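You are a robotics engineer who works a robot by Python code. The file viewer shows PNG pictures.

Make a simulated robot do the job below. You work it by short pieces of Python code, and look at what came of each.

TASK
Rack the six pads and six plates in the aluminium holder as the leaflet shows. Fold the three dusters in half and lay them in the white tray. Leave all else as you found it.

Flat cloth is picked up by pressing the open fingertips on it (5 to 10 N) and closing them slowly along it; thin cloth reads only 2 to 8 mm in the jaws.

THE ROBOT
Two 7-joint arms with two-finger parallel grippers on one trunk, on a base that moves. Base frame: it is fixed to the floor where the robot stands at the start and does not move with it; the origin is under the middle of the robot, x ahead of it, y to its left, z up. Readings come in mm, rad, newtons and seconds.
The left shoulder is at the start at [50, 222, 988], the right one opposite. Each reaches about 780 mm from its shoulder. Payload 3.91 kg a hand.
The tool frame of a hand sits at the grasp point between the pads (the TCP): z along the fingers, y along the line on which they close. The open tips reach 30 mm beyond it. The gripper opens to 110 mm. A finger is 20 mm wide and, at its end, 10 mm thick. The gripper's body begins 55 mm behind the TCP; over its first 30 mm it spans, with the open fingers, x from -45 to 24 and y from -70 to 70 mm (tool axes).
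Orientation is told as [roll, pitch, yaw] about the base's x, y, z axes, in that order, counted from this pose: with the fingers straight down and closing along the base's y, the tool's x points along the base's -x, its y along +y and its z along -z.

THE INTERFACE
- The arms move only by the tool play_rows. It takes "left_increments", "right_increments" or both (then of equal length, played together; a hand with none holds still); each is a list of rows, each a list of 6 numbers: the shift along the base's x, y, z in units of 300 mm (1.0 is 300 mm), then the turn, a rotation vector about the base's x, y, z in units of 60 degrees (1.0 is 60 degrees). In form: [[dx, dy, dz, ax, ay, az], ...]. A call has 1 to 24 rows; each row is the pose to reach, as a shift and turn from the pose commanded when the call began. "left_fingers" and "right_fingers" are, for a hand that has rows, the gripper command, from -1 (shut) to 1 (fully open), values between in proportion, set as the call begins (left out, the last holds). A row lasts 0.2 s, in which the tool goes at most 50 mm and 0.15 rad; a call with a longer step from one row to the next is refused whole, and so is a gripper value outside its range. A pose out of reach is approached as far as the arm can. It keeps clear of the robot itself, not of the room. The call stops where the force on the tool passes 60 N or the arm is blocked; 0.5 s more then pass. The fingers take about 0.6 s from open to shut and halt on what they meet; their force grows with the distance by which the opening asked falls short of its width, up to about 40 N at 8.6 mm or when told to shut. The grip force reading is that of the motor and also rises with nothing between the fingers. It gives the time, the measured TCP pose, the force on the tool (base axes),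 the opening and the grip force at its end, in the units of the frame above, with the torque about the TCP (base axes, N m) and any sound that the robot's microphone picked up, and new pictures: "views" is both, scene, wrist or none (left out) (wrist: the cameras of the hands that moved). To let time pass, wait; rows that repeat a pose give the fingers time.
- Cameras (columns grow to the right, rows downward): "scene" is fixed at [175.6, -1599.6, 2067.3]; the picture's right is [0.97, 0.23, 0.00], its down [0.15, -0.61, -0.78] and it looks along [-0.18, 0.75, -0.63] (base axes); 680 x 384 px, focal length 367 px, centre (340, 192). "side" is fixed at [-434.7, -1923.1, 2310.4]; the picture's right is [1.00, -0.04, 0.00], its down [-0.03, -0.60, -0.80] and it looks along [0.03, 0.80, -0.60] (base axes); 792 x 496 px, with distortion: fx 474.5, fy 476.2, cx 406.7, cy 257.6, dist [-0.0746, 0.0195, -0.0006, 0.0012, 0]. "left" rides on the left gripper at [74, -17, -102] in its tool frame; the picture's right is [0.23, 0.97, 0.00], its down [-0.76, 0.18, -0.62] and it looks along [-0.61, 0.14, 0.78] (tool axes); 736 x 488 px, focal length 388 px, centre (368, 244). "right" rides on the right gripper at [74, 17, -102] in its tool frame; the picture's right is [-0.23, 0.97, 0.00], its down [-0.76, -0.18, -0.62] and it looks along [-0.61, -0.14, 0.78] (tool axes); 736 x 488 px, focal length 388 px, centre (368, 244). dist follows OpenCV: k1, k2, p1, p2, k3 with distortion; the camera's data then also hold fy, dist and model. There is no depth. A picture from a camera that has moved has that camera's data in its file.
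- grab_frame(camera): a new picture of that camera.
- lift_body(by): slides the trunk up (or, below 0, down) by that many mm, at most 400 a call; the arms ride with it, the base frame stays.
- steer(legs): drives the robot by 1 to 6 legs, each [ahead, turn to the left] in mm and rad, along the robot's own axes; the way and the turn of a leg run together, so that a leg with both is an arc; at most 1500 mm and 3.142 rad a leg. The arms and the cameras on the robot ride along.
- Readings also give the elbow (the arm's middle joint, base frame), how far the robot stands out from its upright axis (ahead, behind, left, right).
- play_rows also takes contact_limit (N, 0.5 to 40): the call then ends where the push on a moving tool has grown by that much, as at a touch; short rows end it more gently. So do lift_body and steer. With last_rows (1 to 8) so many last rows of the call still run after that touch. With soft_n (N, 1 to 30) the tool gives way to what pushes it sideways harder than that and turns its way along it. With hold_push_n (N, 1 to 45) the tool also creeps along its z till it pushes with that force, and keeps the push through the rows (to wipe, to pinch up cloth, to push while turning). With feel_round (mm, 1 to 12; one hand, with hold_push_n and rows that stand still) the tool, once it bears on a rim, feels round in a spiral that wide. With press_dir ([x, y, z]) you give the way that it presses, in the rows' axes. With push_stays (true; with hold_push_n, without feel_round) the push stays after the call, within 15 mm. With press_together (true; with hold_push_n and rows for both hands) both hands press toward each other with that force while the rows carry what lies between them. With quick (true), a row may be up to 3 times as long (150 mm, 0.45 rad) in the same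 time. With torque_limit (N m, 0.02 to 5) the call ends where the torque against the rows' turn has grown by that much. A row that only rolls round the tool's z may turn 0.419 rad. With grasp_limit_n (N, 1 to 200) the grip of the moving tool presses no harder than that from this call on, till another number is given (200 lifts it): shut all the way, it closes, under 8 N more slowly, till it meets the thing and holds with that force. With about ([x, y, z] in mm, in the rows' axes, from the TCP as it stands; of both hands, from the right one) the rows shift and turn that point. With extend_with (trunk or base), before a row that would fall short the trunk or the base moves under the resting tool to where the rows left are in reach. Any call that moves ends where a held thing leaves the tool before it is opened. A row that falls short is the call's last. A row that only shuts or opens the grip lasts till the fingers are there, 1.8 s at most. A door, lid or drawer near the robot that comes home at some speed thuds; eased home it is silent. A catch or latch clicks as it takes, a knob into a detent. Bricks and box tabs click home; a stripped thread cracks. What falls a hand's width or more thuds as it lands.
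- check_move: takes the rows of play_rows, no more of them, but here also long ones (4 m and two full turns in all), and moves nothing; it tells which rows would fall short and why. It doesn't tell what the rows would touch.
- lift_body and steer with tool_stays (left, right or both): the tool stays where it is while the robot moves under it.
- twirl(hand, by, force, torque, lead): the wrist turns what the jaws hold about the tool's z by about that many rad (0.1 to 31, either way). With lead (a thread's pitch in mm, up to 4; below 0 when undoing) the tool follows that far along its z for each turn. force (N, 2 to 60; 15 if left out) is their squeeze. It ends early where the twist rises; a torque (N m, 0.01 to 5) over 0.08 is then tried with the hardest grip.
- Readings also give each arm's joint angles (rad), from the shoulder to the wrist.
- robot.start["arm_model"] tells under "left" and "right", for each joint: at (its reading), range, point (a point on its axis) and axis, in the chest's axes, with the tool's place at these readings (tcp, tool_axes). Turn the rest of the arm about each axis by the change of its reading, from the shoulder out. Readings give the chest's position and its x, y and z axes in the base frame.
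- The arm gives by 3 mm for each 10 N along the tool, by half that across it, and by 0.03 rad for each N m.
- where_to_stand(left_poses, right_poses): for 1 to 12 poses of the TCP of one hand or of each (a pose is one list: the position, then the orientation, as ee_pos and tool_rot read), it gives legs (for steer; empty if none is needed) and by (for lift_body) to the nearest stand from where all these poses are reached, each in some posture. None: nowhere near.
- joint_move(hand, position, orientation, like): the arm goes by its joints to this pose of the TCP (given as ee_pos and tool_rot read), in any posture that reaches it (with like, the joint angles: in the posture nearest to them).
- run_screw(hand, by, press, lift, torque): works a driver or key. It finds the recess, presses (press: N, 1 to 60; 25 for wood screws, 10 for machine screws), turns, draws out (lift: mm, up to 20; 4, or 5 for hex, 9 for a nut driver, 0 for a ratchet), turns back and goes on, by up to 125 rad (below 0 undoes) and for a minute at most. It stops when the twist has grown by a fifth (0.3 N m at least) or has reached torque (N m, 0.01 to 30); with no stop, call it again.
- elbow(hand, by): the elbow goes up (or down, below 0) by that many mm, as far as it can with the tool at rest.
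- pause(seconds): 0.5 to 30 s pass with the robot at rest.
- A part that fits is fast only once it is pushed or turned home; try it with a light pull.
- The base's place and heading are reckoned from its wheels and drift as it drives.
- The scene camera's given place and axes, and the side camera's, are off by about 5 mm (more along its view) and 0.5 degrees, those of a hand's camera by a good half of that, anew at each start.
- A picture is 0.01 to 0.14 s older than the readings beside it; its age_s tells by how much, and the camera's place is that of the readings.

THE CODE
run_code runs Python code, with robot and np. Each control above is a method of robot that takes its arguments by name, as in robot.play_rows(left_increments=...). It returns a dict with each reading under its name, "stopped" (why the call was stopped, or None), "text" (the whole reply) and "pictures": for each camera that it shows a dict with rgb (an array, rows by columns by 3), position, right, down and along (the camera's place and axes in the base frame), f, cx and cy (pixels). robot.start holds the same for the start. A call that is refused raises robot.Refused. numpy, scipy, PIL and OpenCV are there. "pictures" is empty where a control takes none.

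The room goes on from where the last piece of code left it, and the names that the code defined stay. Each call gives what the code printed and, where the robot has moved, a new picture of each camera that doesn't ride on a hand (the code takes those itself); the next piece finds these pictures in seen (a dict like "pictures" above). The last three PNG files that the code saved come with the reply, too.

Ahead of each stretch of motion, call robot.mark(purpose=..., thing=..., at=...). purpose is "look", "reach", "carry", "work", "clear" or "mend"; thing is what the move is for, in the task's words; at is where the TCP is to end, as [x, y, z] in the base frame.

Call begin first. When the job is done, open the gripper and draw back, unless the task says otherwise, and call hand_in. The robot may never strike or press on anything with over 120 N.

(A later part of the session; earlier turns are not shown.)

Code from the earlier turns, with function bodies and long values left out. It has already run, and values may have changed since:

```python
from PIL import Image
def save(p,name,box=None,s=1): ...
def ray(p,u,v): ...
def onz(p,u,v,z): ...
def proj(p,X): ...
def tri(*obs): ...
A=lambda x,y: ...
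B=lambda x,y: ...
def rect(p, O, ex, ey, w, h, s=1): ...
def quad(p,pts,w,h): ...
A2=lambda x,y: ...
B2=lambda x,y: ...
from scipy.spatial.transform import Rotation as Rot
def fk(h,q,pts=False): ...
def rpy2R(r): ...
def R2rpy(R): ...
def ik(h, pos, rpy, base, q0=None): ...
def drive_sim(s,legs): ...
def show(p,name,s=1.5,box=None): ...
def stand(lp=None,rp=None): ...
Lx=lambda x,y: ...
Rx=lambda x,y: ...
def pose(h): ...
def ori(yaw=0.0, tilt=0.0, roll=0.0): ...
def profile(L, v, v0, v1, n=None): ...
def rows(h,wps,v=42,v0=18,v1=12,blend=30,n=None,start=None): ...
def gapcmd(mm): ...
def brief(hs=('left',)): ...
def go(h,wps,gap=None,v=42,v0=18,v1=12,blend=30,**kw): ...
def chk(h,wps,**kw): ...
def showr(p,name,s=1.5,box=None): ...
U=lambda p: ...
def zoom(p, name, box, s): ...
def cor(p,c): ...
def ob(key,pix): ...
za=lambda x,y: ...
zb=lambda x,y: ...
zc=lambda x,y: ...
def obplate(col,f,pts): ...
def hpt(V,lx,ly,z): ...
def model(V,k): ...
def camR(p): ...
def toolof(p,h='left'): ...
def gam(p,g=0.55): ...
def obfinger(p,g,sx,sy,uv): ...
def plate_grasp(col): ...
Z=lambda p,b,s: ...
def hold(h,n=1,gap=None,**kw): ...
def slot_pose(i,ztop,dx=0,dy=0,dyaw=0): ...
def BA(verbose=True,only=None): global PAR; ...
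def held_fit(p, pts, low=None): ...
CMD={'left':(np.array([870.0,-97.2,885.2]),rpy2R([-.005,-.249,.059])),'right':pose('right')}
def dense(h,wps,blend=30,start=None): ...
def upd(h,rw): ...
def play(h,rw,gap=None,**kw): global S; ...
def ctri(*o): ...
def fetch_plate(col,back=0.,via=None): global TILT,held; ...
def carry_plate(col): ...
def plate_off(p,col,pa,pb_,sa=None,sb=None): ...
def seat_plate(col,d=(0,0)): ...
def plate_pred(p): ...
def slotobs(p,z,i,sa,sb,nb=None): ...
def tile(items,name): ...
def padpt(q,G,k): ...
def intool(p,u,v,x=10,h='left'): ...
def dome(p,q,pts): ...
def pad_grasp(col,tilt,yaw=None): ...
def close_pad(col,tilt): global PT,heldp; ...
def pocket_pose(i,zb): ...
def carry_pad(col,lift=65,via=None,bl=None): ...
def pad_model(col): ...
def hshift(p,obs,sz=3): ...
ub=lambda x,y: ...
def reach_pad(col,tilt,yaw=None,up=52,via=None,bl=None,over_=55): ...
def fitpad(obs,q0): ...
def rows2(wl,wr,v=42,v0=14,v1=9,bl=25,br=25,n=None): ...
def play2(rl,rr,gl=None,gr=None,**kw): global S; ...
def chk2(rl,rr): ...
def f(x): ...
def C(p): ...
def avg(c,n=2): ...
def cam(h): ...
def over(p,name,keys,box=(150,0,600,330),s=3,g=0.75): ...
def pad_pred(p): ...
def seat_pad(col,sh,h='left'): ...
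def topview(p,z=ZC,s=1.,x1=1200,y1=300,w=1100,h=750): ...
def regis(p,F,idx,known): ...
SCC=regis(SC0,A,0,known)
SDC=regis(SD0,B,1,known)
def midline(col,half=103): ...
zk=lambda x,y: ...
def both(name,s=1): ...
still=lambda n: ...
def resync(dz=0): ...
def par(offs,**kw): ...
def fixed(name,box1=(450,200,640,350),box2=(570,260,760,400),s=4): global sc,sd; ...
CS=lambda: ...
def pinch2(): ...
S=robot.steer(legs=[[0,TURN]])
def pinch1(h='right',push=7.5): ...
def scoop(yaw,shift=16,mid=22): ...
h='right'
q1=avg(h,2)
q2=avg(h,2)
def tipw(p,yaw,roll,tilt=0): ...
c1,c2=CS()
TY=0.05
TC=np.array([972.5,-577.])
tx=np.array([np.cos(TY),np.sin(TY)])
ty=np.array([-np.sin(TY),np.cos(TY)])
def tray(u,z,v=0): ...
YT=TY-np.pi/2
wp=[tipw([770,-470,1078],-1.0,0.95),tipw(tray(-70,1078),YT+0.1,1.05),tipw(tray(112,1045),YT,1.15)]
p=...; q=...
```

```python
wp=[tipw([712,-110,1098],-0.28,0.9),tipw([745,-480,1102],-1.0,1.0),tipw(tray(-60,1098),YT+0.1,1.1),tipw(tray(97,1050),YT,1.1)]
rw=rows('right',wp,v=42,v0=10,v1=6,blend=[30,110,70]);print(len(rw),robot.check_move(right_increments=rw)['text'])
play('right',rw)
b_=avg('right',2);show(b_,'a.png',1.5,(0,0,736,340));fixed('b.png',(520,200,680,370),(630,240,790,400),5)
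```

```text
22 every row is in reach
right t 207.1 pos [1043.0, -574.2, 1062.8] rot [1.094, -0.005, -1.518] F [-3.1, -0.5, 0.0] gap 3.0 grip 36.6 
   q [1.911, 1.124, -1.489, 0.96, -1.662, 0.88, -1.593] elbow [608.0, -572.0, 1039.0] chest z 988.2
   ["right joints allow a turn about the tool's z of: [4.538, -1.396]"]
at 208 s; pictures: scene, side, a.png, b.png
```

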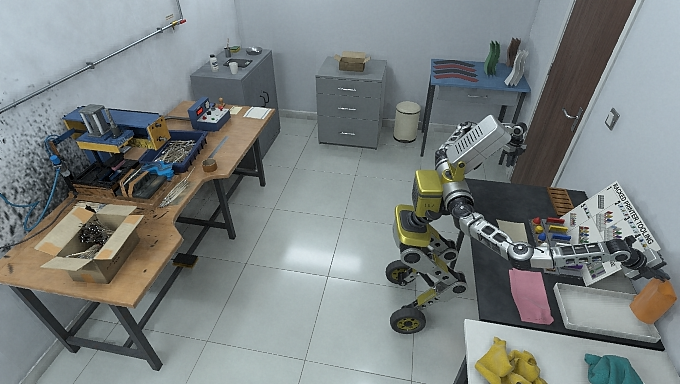

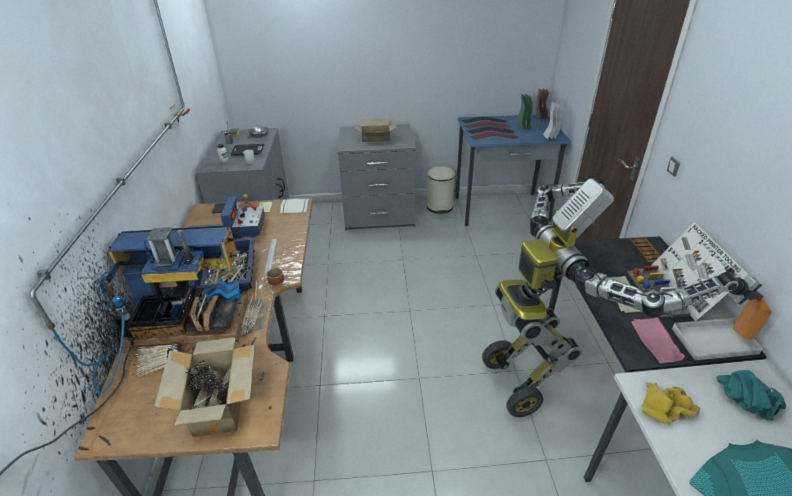

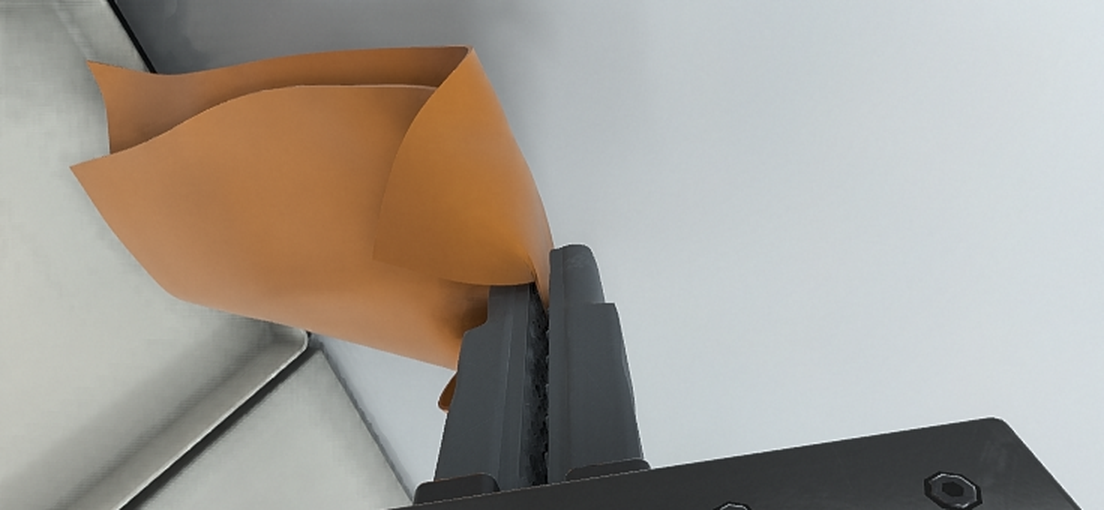

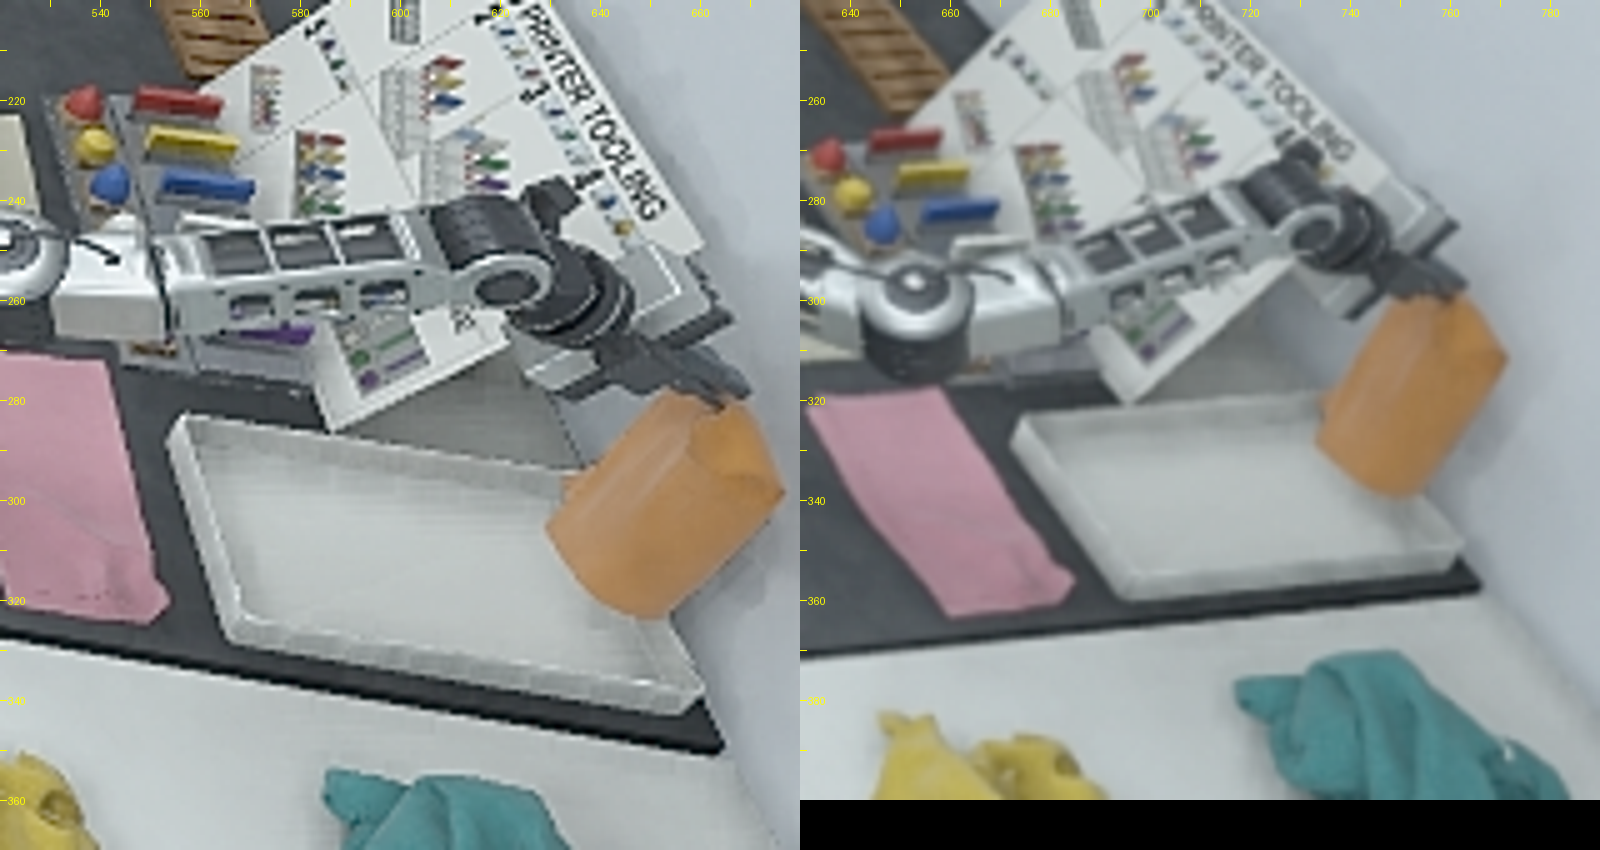

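```python
c1,c2=CS();cb=C(b_)
def uvz(X): d=X[:2]-TC;return np.array([d@tx,d@ty,X[2]])
for nm,hh,a1,a2 in (('lower layer open corner',(70,166),(545,528),(1314,440)),('crease corner',(175,297),(660,619),(1400,497)),('upper layer corner',(88,60),(563,484),(1322,400))):
    X,e_=tri((cb,hh[0]/1.5,hh[1]/1.5),(c1,520+a1[0]/5,200+a1[1]/5),(c2,630+(a2[0]-800)/5,240+a2[1]/5));print(nm,uvz(X),e_)
for hh in ((308,335),(200,430),(115,508),(150,65),(110,0)): print('rim',uvz(onz(cb,hh[0]/1.5,hh[1]/1.5,838)))
```

```text
lower layer open corner [ 96.4  39.7 838.8] [3.1, 2.5, 2.1]
crease corner [121.5 -34.4 842.4] [21.0, 17.7, 3.3]
upper layer corner [115.6  70.6 856.9] [4.9, 5.0, 1.2]
rim [149.9 -84.5 838. ]
rim [ 73.1 -86.1 838. ]
rim [ 25.5 -88.3 838. ]
rim [152.   60.5 838. ]
rim [151.6  85.1 838. ]
at 208 s; pictures: none, as the robot has not moved
```

```python
wp=[tipw(tray(78,1020,-2),YT,1.05),tipw(tray(-10,928,-2),YT,0.8),tipw(tray(-92,852,-2),YT,0.5)]
rw=rows('right',wp,v=20,v0=8,v1=6,blend=25);print(len(rw),robot.check_move(right_increments=rw)['text'])
play('right',rw)
b_=avg('right',2);show(b_,'a.png',2,(0,0,736,340));fixed('b.png',(530,230,680,360),(650,270,790,390),5)
```

```text
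15 every row is in reach
right t 212.2 pos [866.6, -584.1, 877.6] rot [0.496, 0.0, -1.524] F [-1.0, -2.4, -0.3] gap 3.0 grip 36.3 
   q [1.738, 1.585, -1.552, 1.607, -1.662, 1.272, -1.374] elbow [497.0, -635.0, 991.0] chest z 988.2
   ["right joints allow a turn about the tool's z of: [4.363, -1.571]"]
at 212 s; pictures: scene, side, a.png, b.png
```

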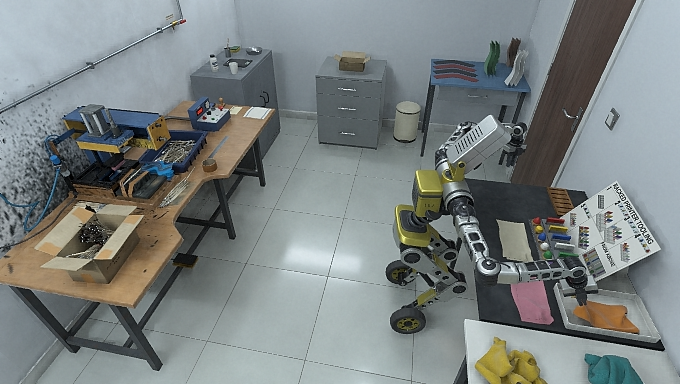

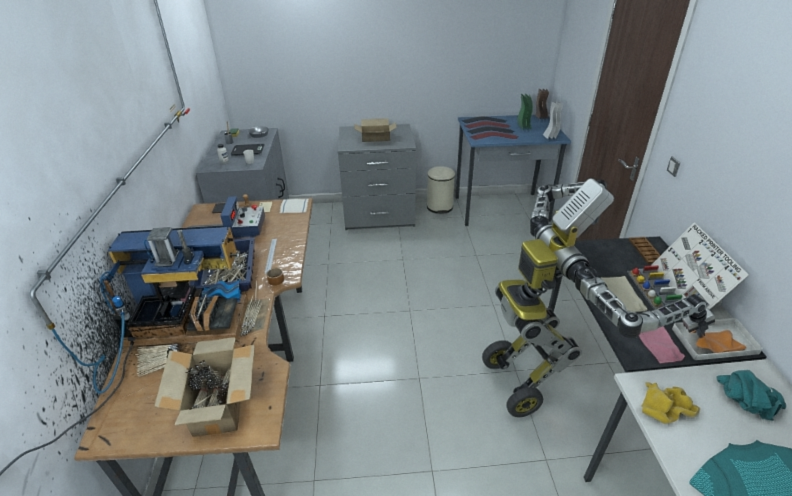

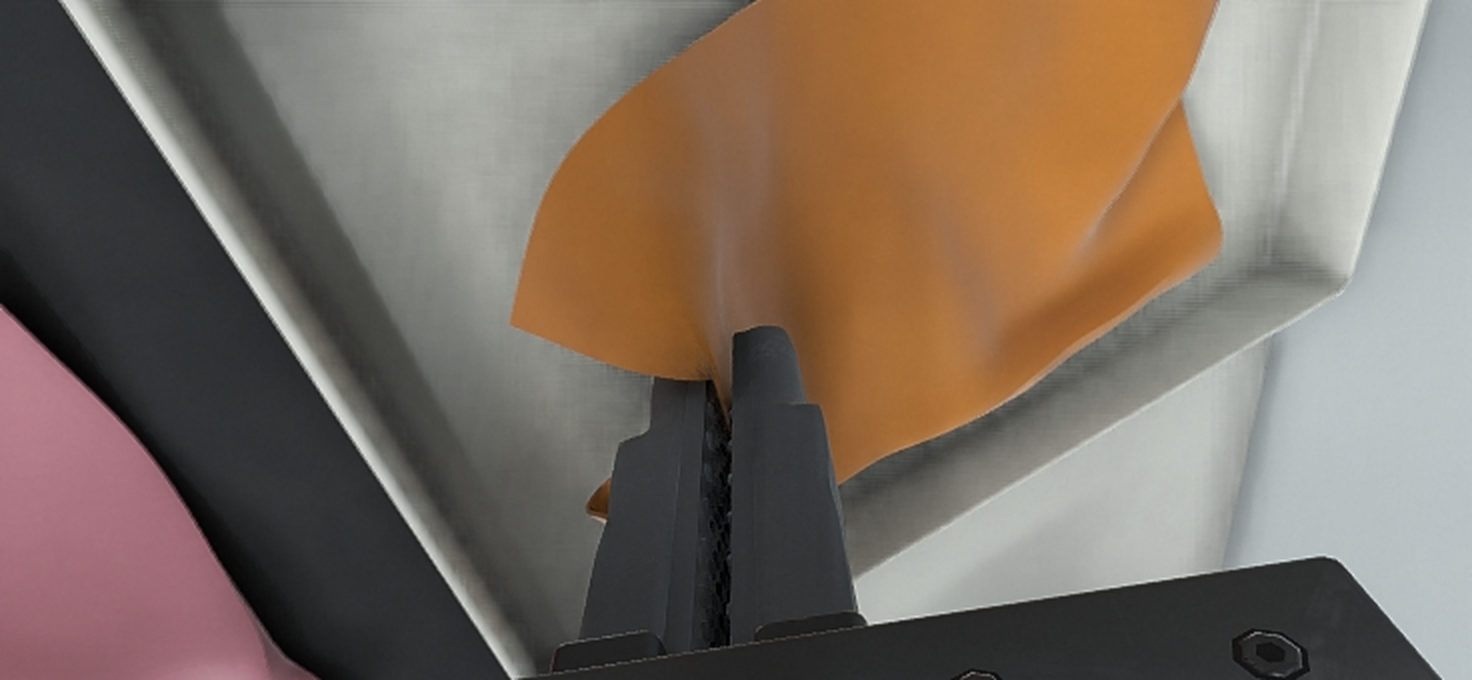

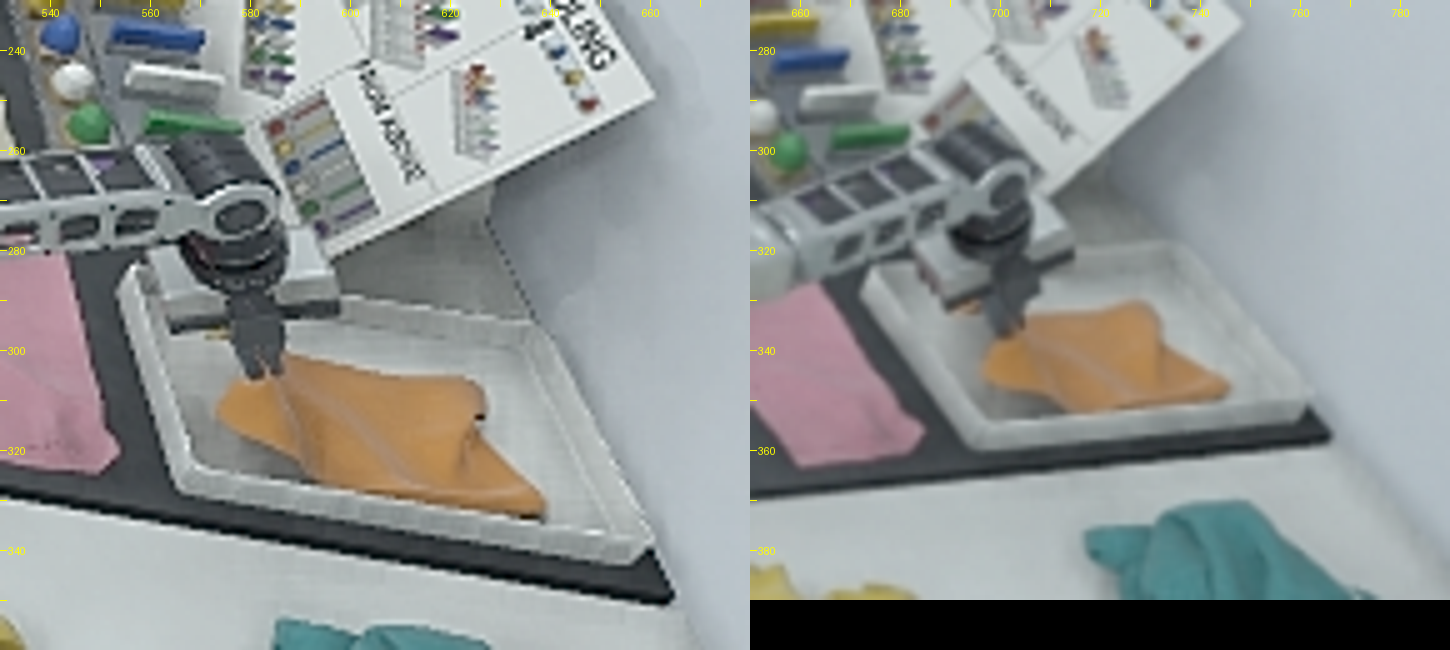

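```python
robot.mark(purpose='mend',thing='the folded orange duster, whose far corner tucked under',at=tray(-108,838).tolist())
wp=[tipw(tray(10,975,0),YT,0.9),tipw(tray(85,1058,0),YT,1.1),tipw(tray(118,1052,0),YT,1.15)]
rw=rows('right',wp,v=30,v0=12,v1=6,blend=25);print(len(rw),robot.check_move(right_increments=rw)['text'])
play('right',rw)
b_=avg('right',2);show(b_,'a.png',2,(0,0,500,340));fixed('b.png',(600,250,680,350),(710,275,790,375),9)
```

```text
12 every row is in reach
right t 215.2 pos [1063.5, -572.8, 1063.6] rot [1.148, 0.0, -1.52] F [-2.5, -0.9, -1.0] gap 3.0 grip 36.7 
   q [1.843, 1.066, -1.414, 0.866, -1.66, 0.808, -1.646] elbow [622.0, -560.1, 1036.0] chest z 990.1
   ["right joints allow a turn about the tool's z of: [4.538, -1.222]"]
at 216 s; pictures: scene, side, a.png, b.png
```

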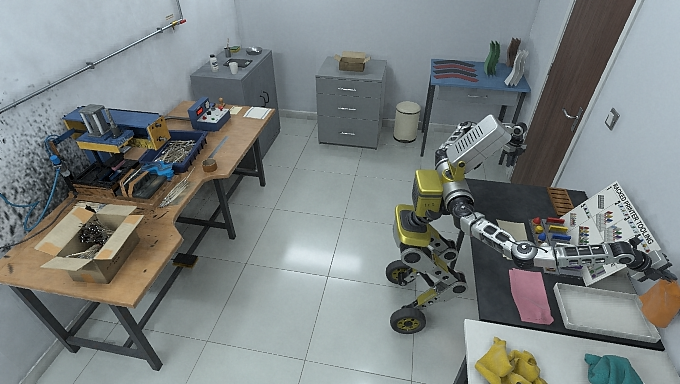

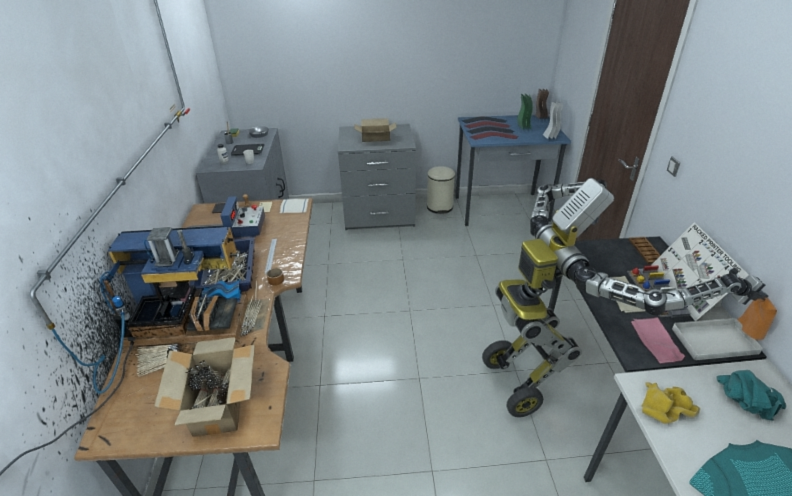

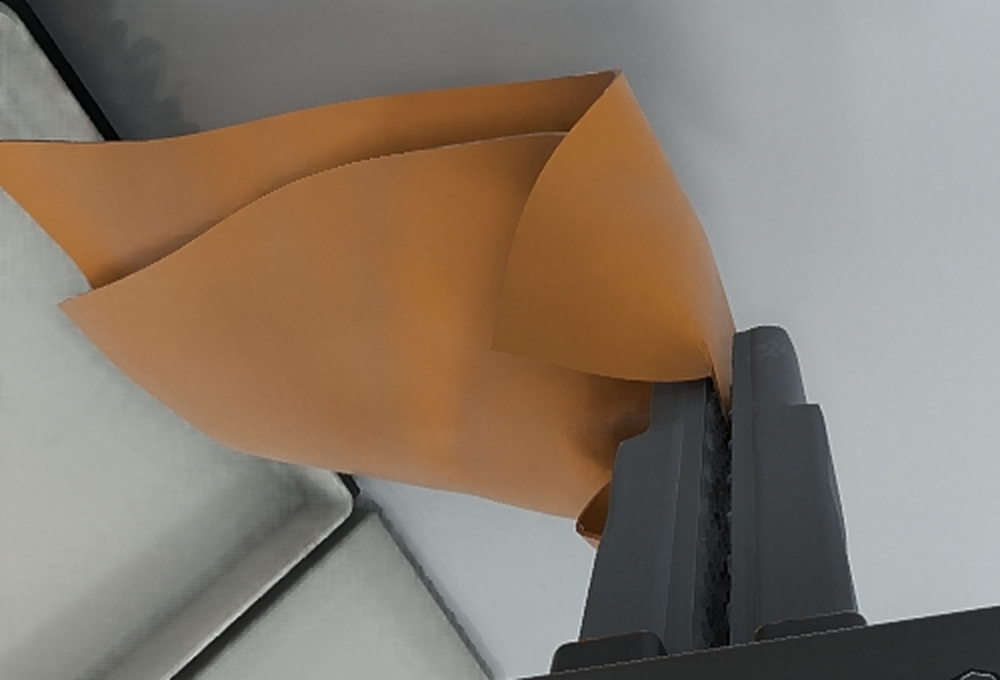

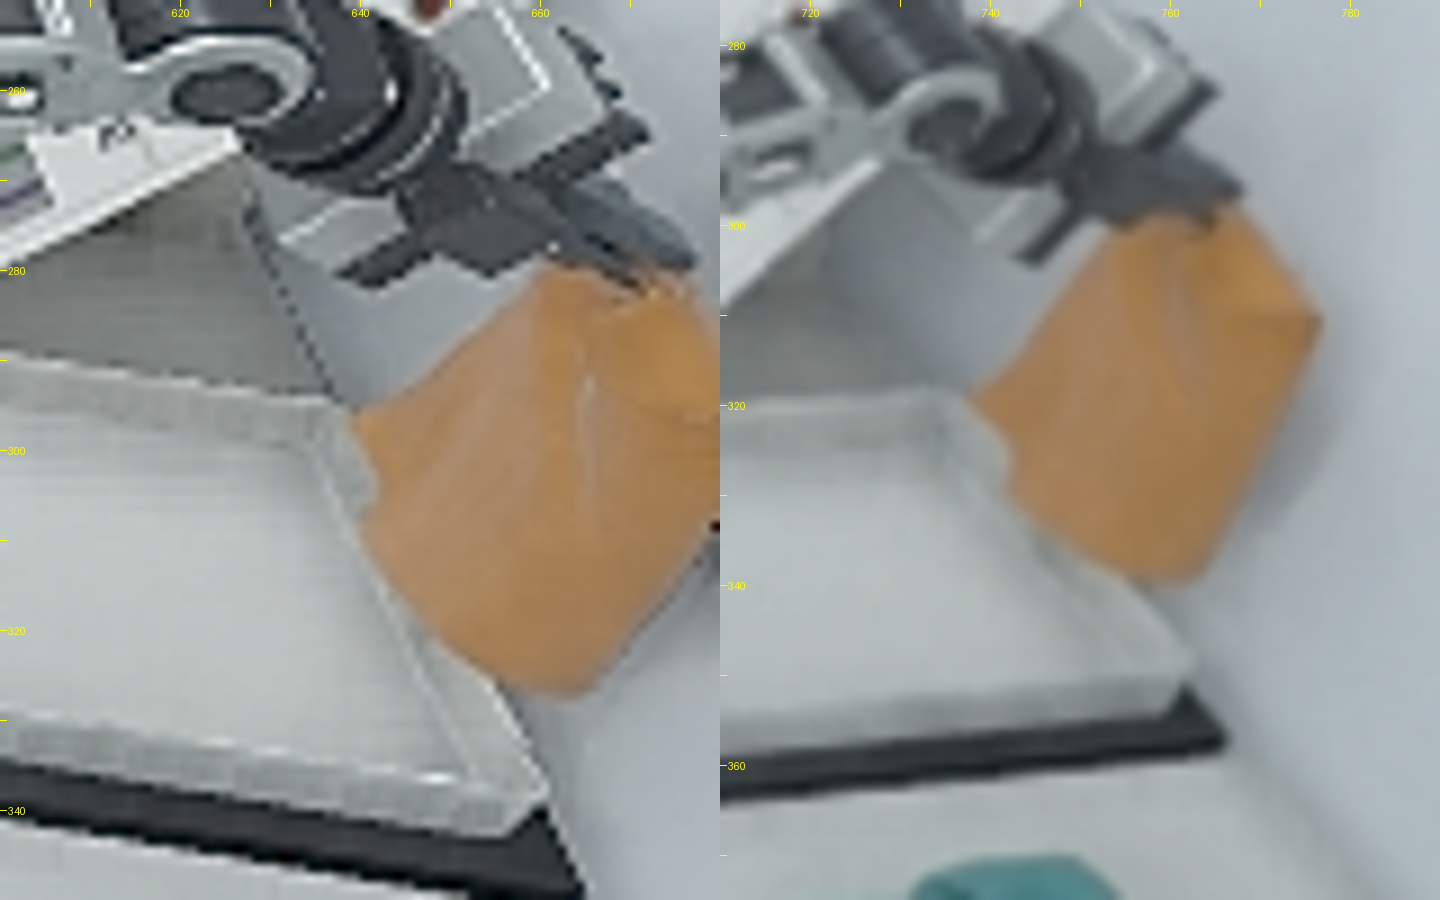

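```python
b_=avg('right',1);sc,sd=avg('scene',2),avg('side',2)
def shiftcam(c,d): q=dict(c);q['position']=c['position']+np.array(d,float);return q
CS=lambda: (shiftcam(cor(sc,SCC),[0.5,-5,0]),shiftcam(cor(sd,SDC),[0.5,-5,0]))
show(b_,'a.png',2,(0,0,500,340));tile([(sc,(600,250,680,350),9),(sd,(710,275,790,375),9)],'b.png')
```

```text
at 218 s; pictures: a.png, b.png
```

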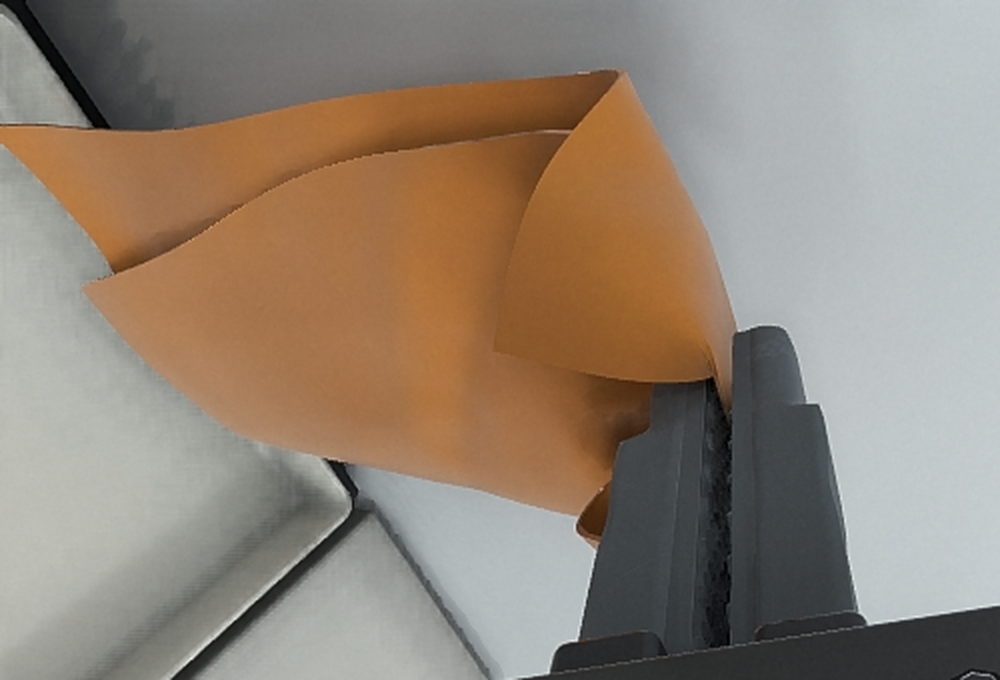

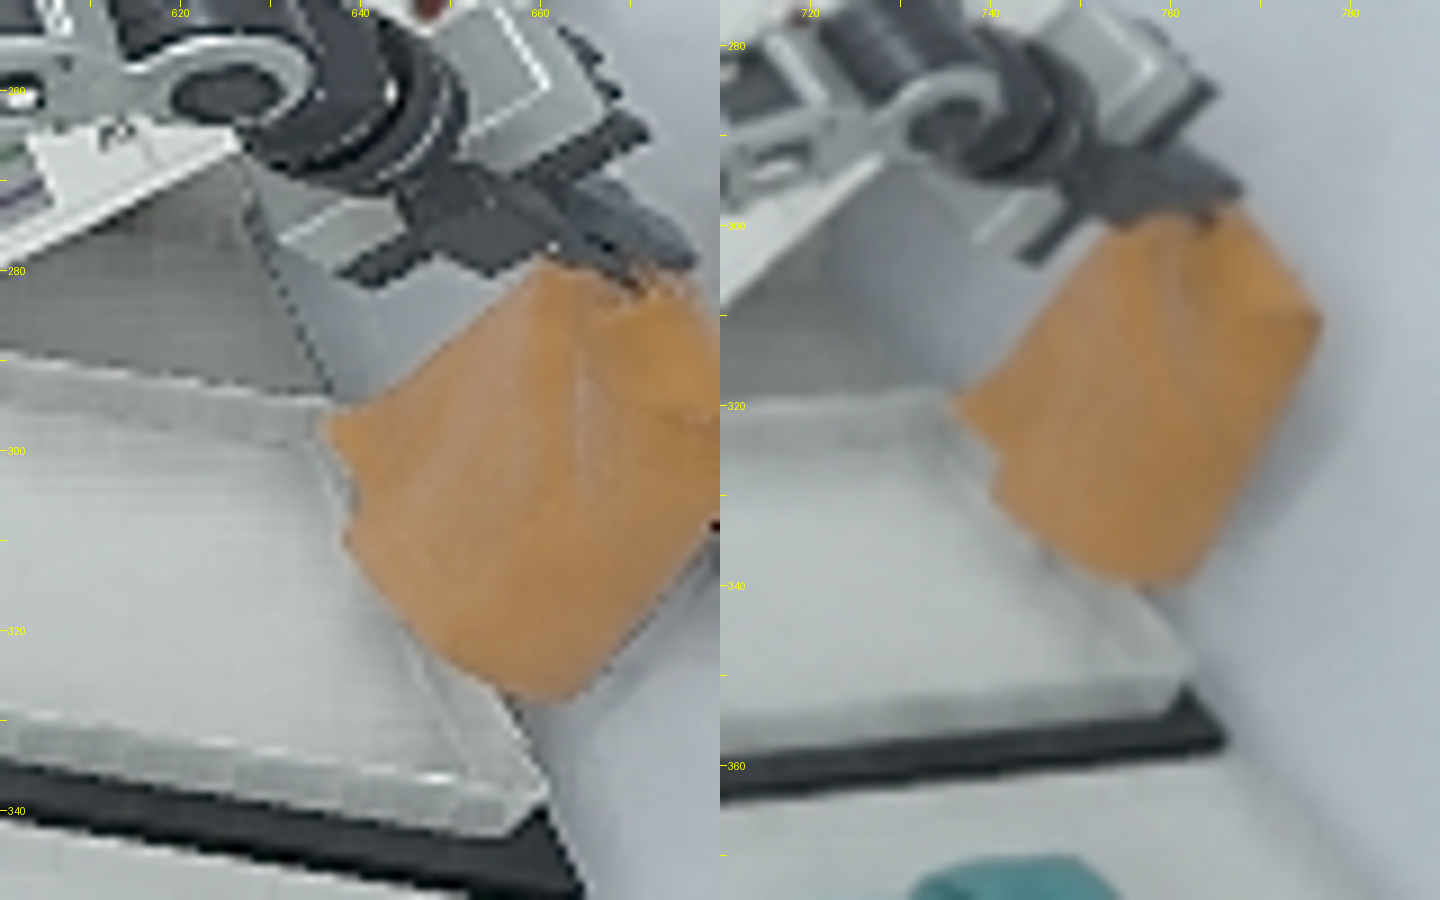

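```python
c1,c2=CS();cb=C(b_)
for nm,hh,a1,a2 in (('lower layer open corner',(83,287),(343,540),(988,494)),('crease corner',(240,436),(570,700),(1185,585)),('upper layer corner',None,(322,425),(946,403))):
    o=[(c1,600+a1[0]/9,250+a1[1]/9),(c2,710+(a2[0]-720)/9,275+a2[1]/9)]
    X,e_=tri(*o);print(nm,'fixed only',uvz(X),e_)
    if hh: X,e_=tri((cb,hh[0]/2,hh[1]/2),*o);print(nm,uvz(X),e_)
seq=[]
for i in range(8):
    g=robot.grab_frame(camera='right');im=g['pictures']['right']['rgb'].astype(int)
    m=(im[...,0]-im[...,2]>50);m[:125]=False;ys,xs=np.where(m);seq.append((g['taken'],xs.min(),int(ys[xs==xs.min()].mean())))
print(seq)
```

```text
lower layer open corner fixed only [120.9  20.8 838.2] [1.7, 1.7]
lower layer open corner [122.3  23.4 835.1] [2.3, 2.2, 2.0]
crease corner fixed only [176.8 -48.2 841.8] [0.1, 0.1]
crease corner [155.5 -51.1 844.7] [29.1, 15.6, 13.6]
upper layer corner fixed only [125.8  70.9 851.4] [1.7, 1.7]
[('', np.int64(42), 144), ('', np.int64(42), 144), ('', np.int64(42), 144), ('', np.int64(42), 144), ('', np.int64(42), 144), ('', np.int64(42), 144), ('', np.int64(42), 144), ('', np.int64(42), 144)]
at 218 s; pictures: none, as the robot has not moved
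```

```python
def exact(h,poses):
    p0,Rs=CMD[h];return [list((p-p0)/300)+list(Rot.from_matrix(R@Rs.T).as_rotvec()/(np.pi/3)) for p,R in poses]
path=[(118,1040,1.15),(112,1029,1.13),(90,1019,1.08),(57,1004,1.0),(25,978,0.92),(-6,946,0.83),(-34,914,0.74),(-58,888,0.65),(-77,867,0.57),(-89,855,0.52),(-94,850,0.5)]
rw=exact('right',[tipw(tray(u,z,0),YT,r_) for u,z,r_ in path]);print(robot.check_move(right_increments=rw)['text'])
play('right',rw)
b_=avg('right',2);show(b_,'a.png',2,(0,0,736,340));fixed('b.png',(545,270,675,355),(662,300,777,375),6)
```

```text
every row is in reach
right t 220.5 pos [865.0, -582.5, 875.3] rot [0.497, -0.003, -1.524] F [0.2, -0.5, 0.3] gap 3.0 grip 36.7 
   q [1.669, 1.593, -1.496, 1.625, -1.667, 1.255, -1.365] elbow [494.0, -636.0, 993.0] chest z 990.1
   ["right joints allow a turn about the tool's z of: [4.363, -1.571]"]
at 221 s; pictures: scene, side, a.png, b.png
```

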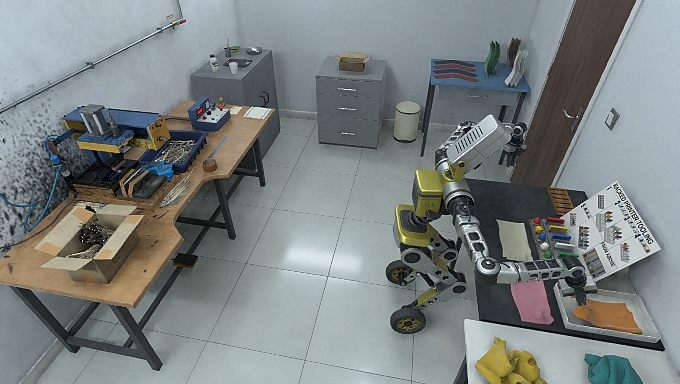

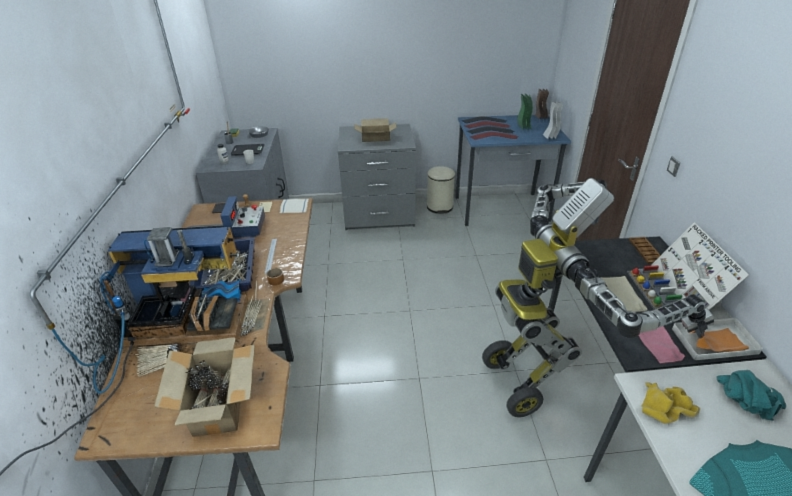

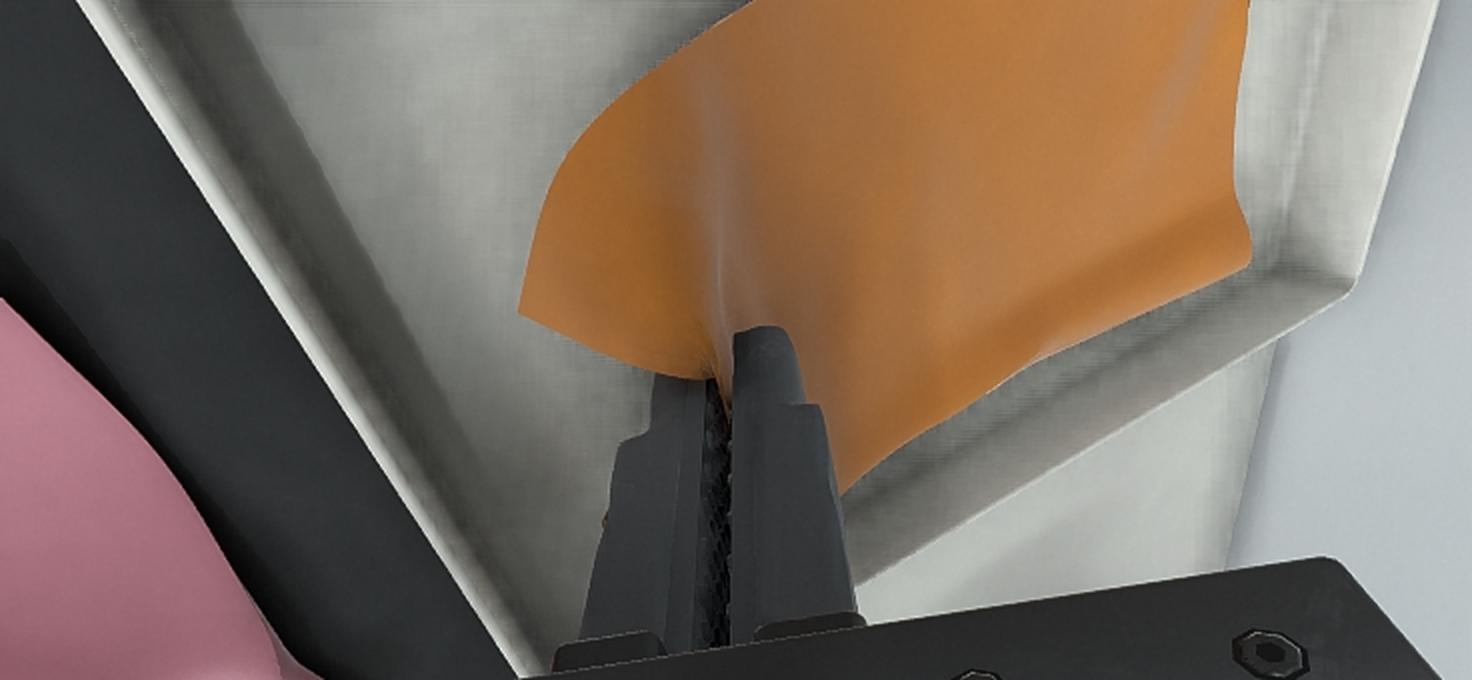

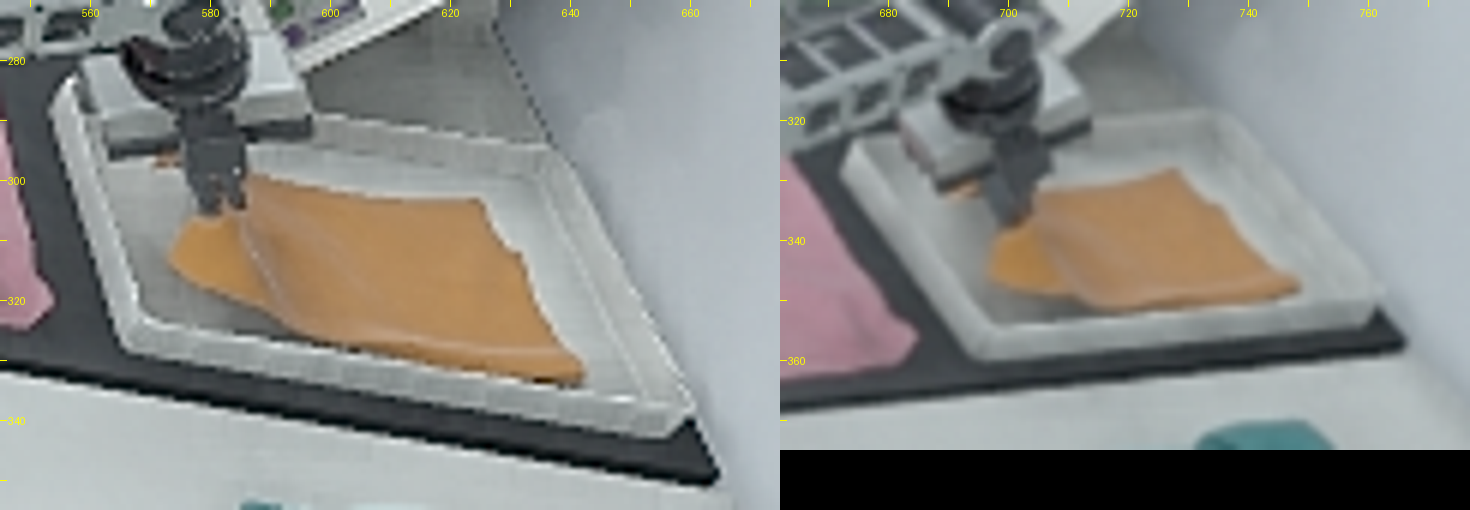

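```python
print(S['text'][:1500])
fixed('b.png',(545,270,675,355),(662,300,777,375),6)
p=cam('right'); show(p,'a.png',1.5)
```

```text
t: 220.5
left_ee_pos: [689.8, 240.9, 929.9]
left_tool_rot: [-0.005, -0.101, -0.998]
left_ft_force: [-1.4, -0.7, -1.5]
left_torque: [-0.09, -0.14, 0.1]
left_finger_gap: 18.4
left_finger_force: 0.0
left_joint angles: [1.723, 1.045, -1.346, 1.703, 1.758, -1.827, -0.508]
left_elbow: [430.0, 363.0, 1020.0]
right_ee_pos: [865.0, -582.5, 875.3]
right_tool_rot: [0.497, -0.003, -1.524]
right_ft_force: [0.2, -0.5, 0.3]
right_torque: [0.1, -0.06, 0.33]
right_finger_gap: 3.0
right_finger_force: 36.7
right_joint angles: [1.669, 1.593, -1.496, 1.625, -1.667, 1.255, -1.365]
right_elbow: [494.0, -636.0, 993.0]
right joints allow a turn about the tool's z of: [4.363, -1.571]
trunk travel left (down, up): [-232.0, 251.0]
robot x, y, heading: [325.1, -142.9, 0.213]
stands out: [500.0, 290.0, 540.0, 590.0]
chest position: [322.0, -141.3, 990.1]
chest axes: [[0.977, 0.213, -0.0002], [-0.213, 0.977, 0.0], [0.0002, 0.0001, 1.0]]
stops so far: 1
at 222 s; pictures: b.png, a.png
```

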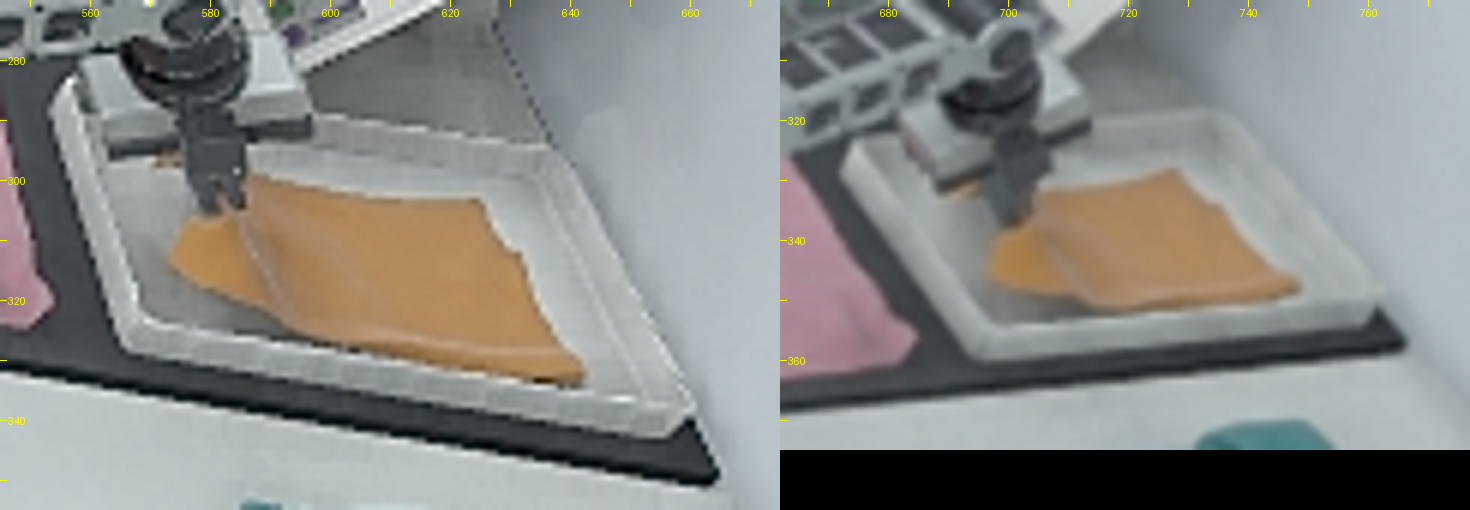

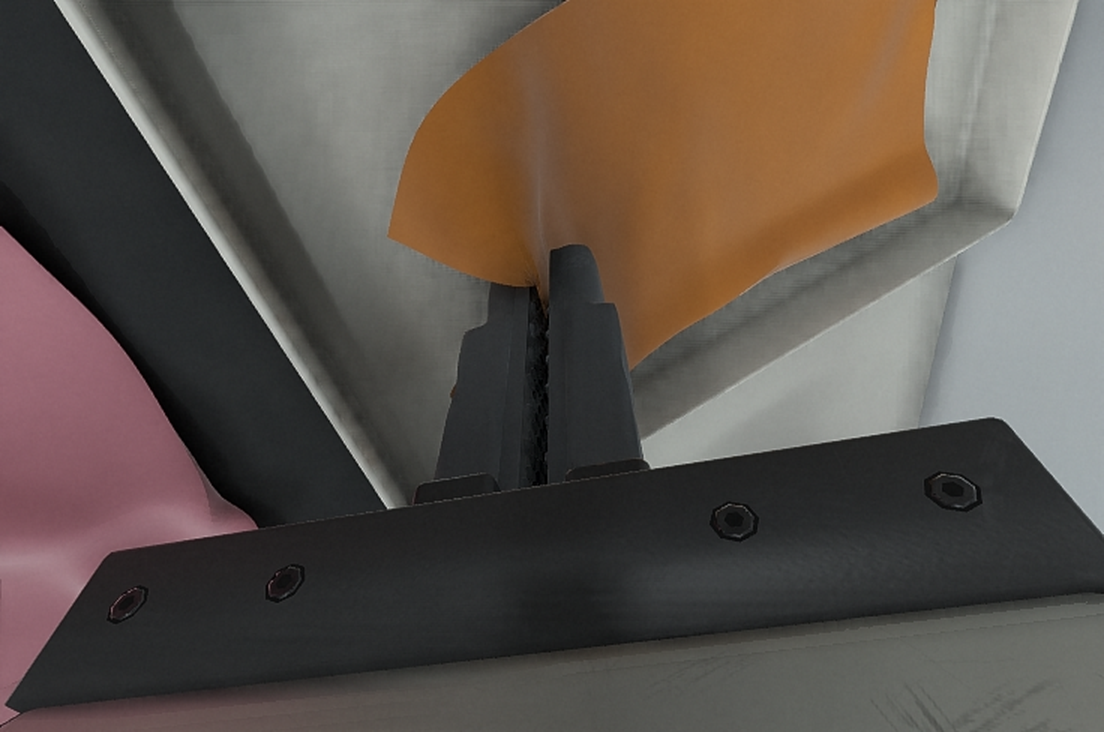

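```python
robot.mark(purpose='carry',thing='orange duster',at=[float(x) for x in tipw(tray(-101,815),YT,0.4)[0]])
rw=exact('right',[tipw(tray(u,z,0),YT,r) for u,z,r in [(-97,840,.47),(-99,829,.44),(-100.5,820,.41),(-101,815,.4)]])
play('right',rw)
fixed('b.png',(545,270,675,355),(662,300,777,375),6)
p=cam('right'); show(p,'a.png',1.5)
```

```text
right t 223.4 pos [860.4, -582.6, 842.0] rot [0.4, -0.004, -1.525] F [-1.6, -1.7, 0.4] gap 3.0 grip 36.0 
   q [1.613, 1.564, -1.525, 1.588, -1.651, 1.265, -1.37] elbow [503.0, -634.0, 992.0] chest z 990.1
   ["right joints allow a turn about the tool's z of: [4.363, -1.571]"]
at 223 s; pictures: scene, side, b.png, a.png
```

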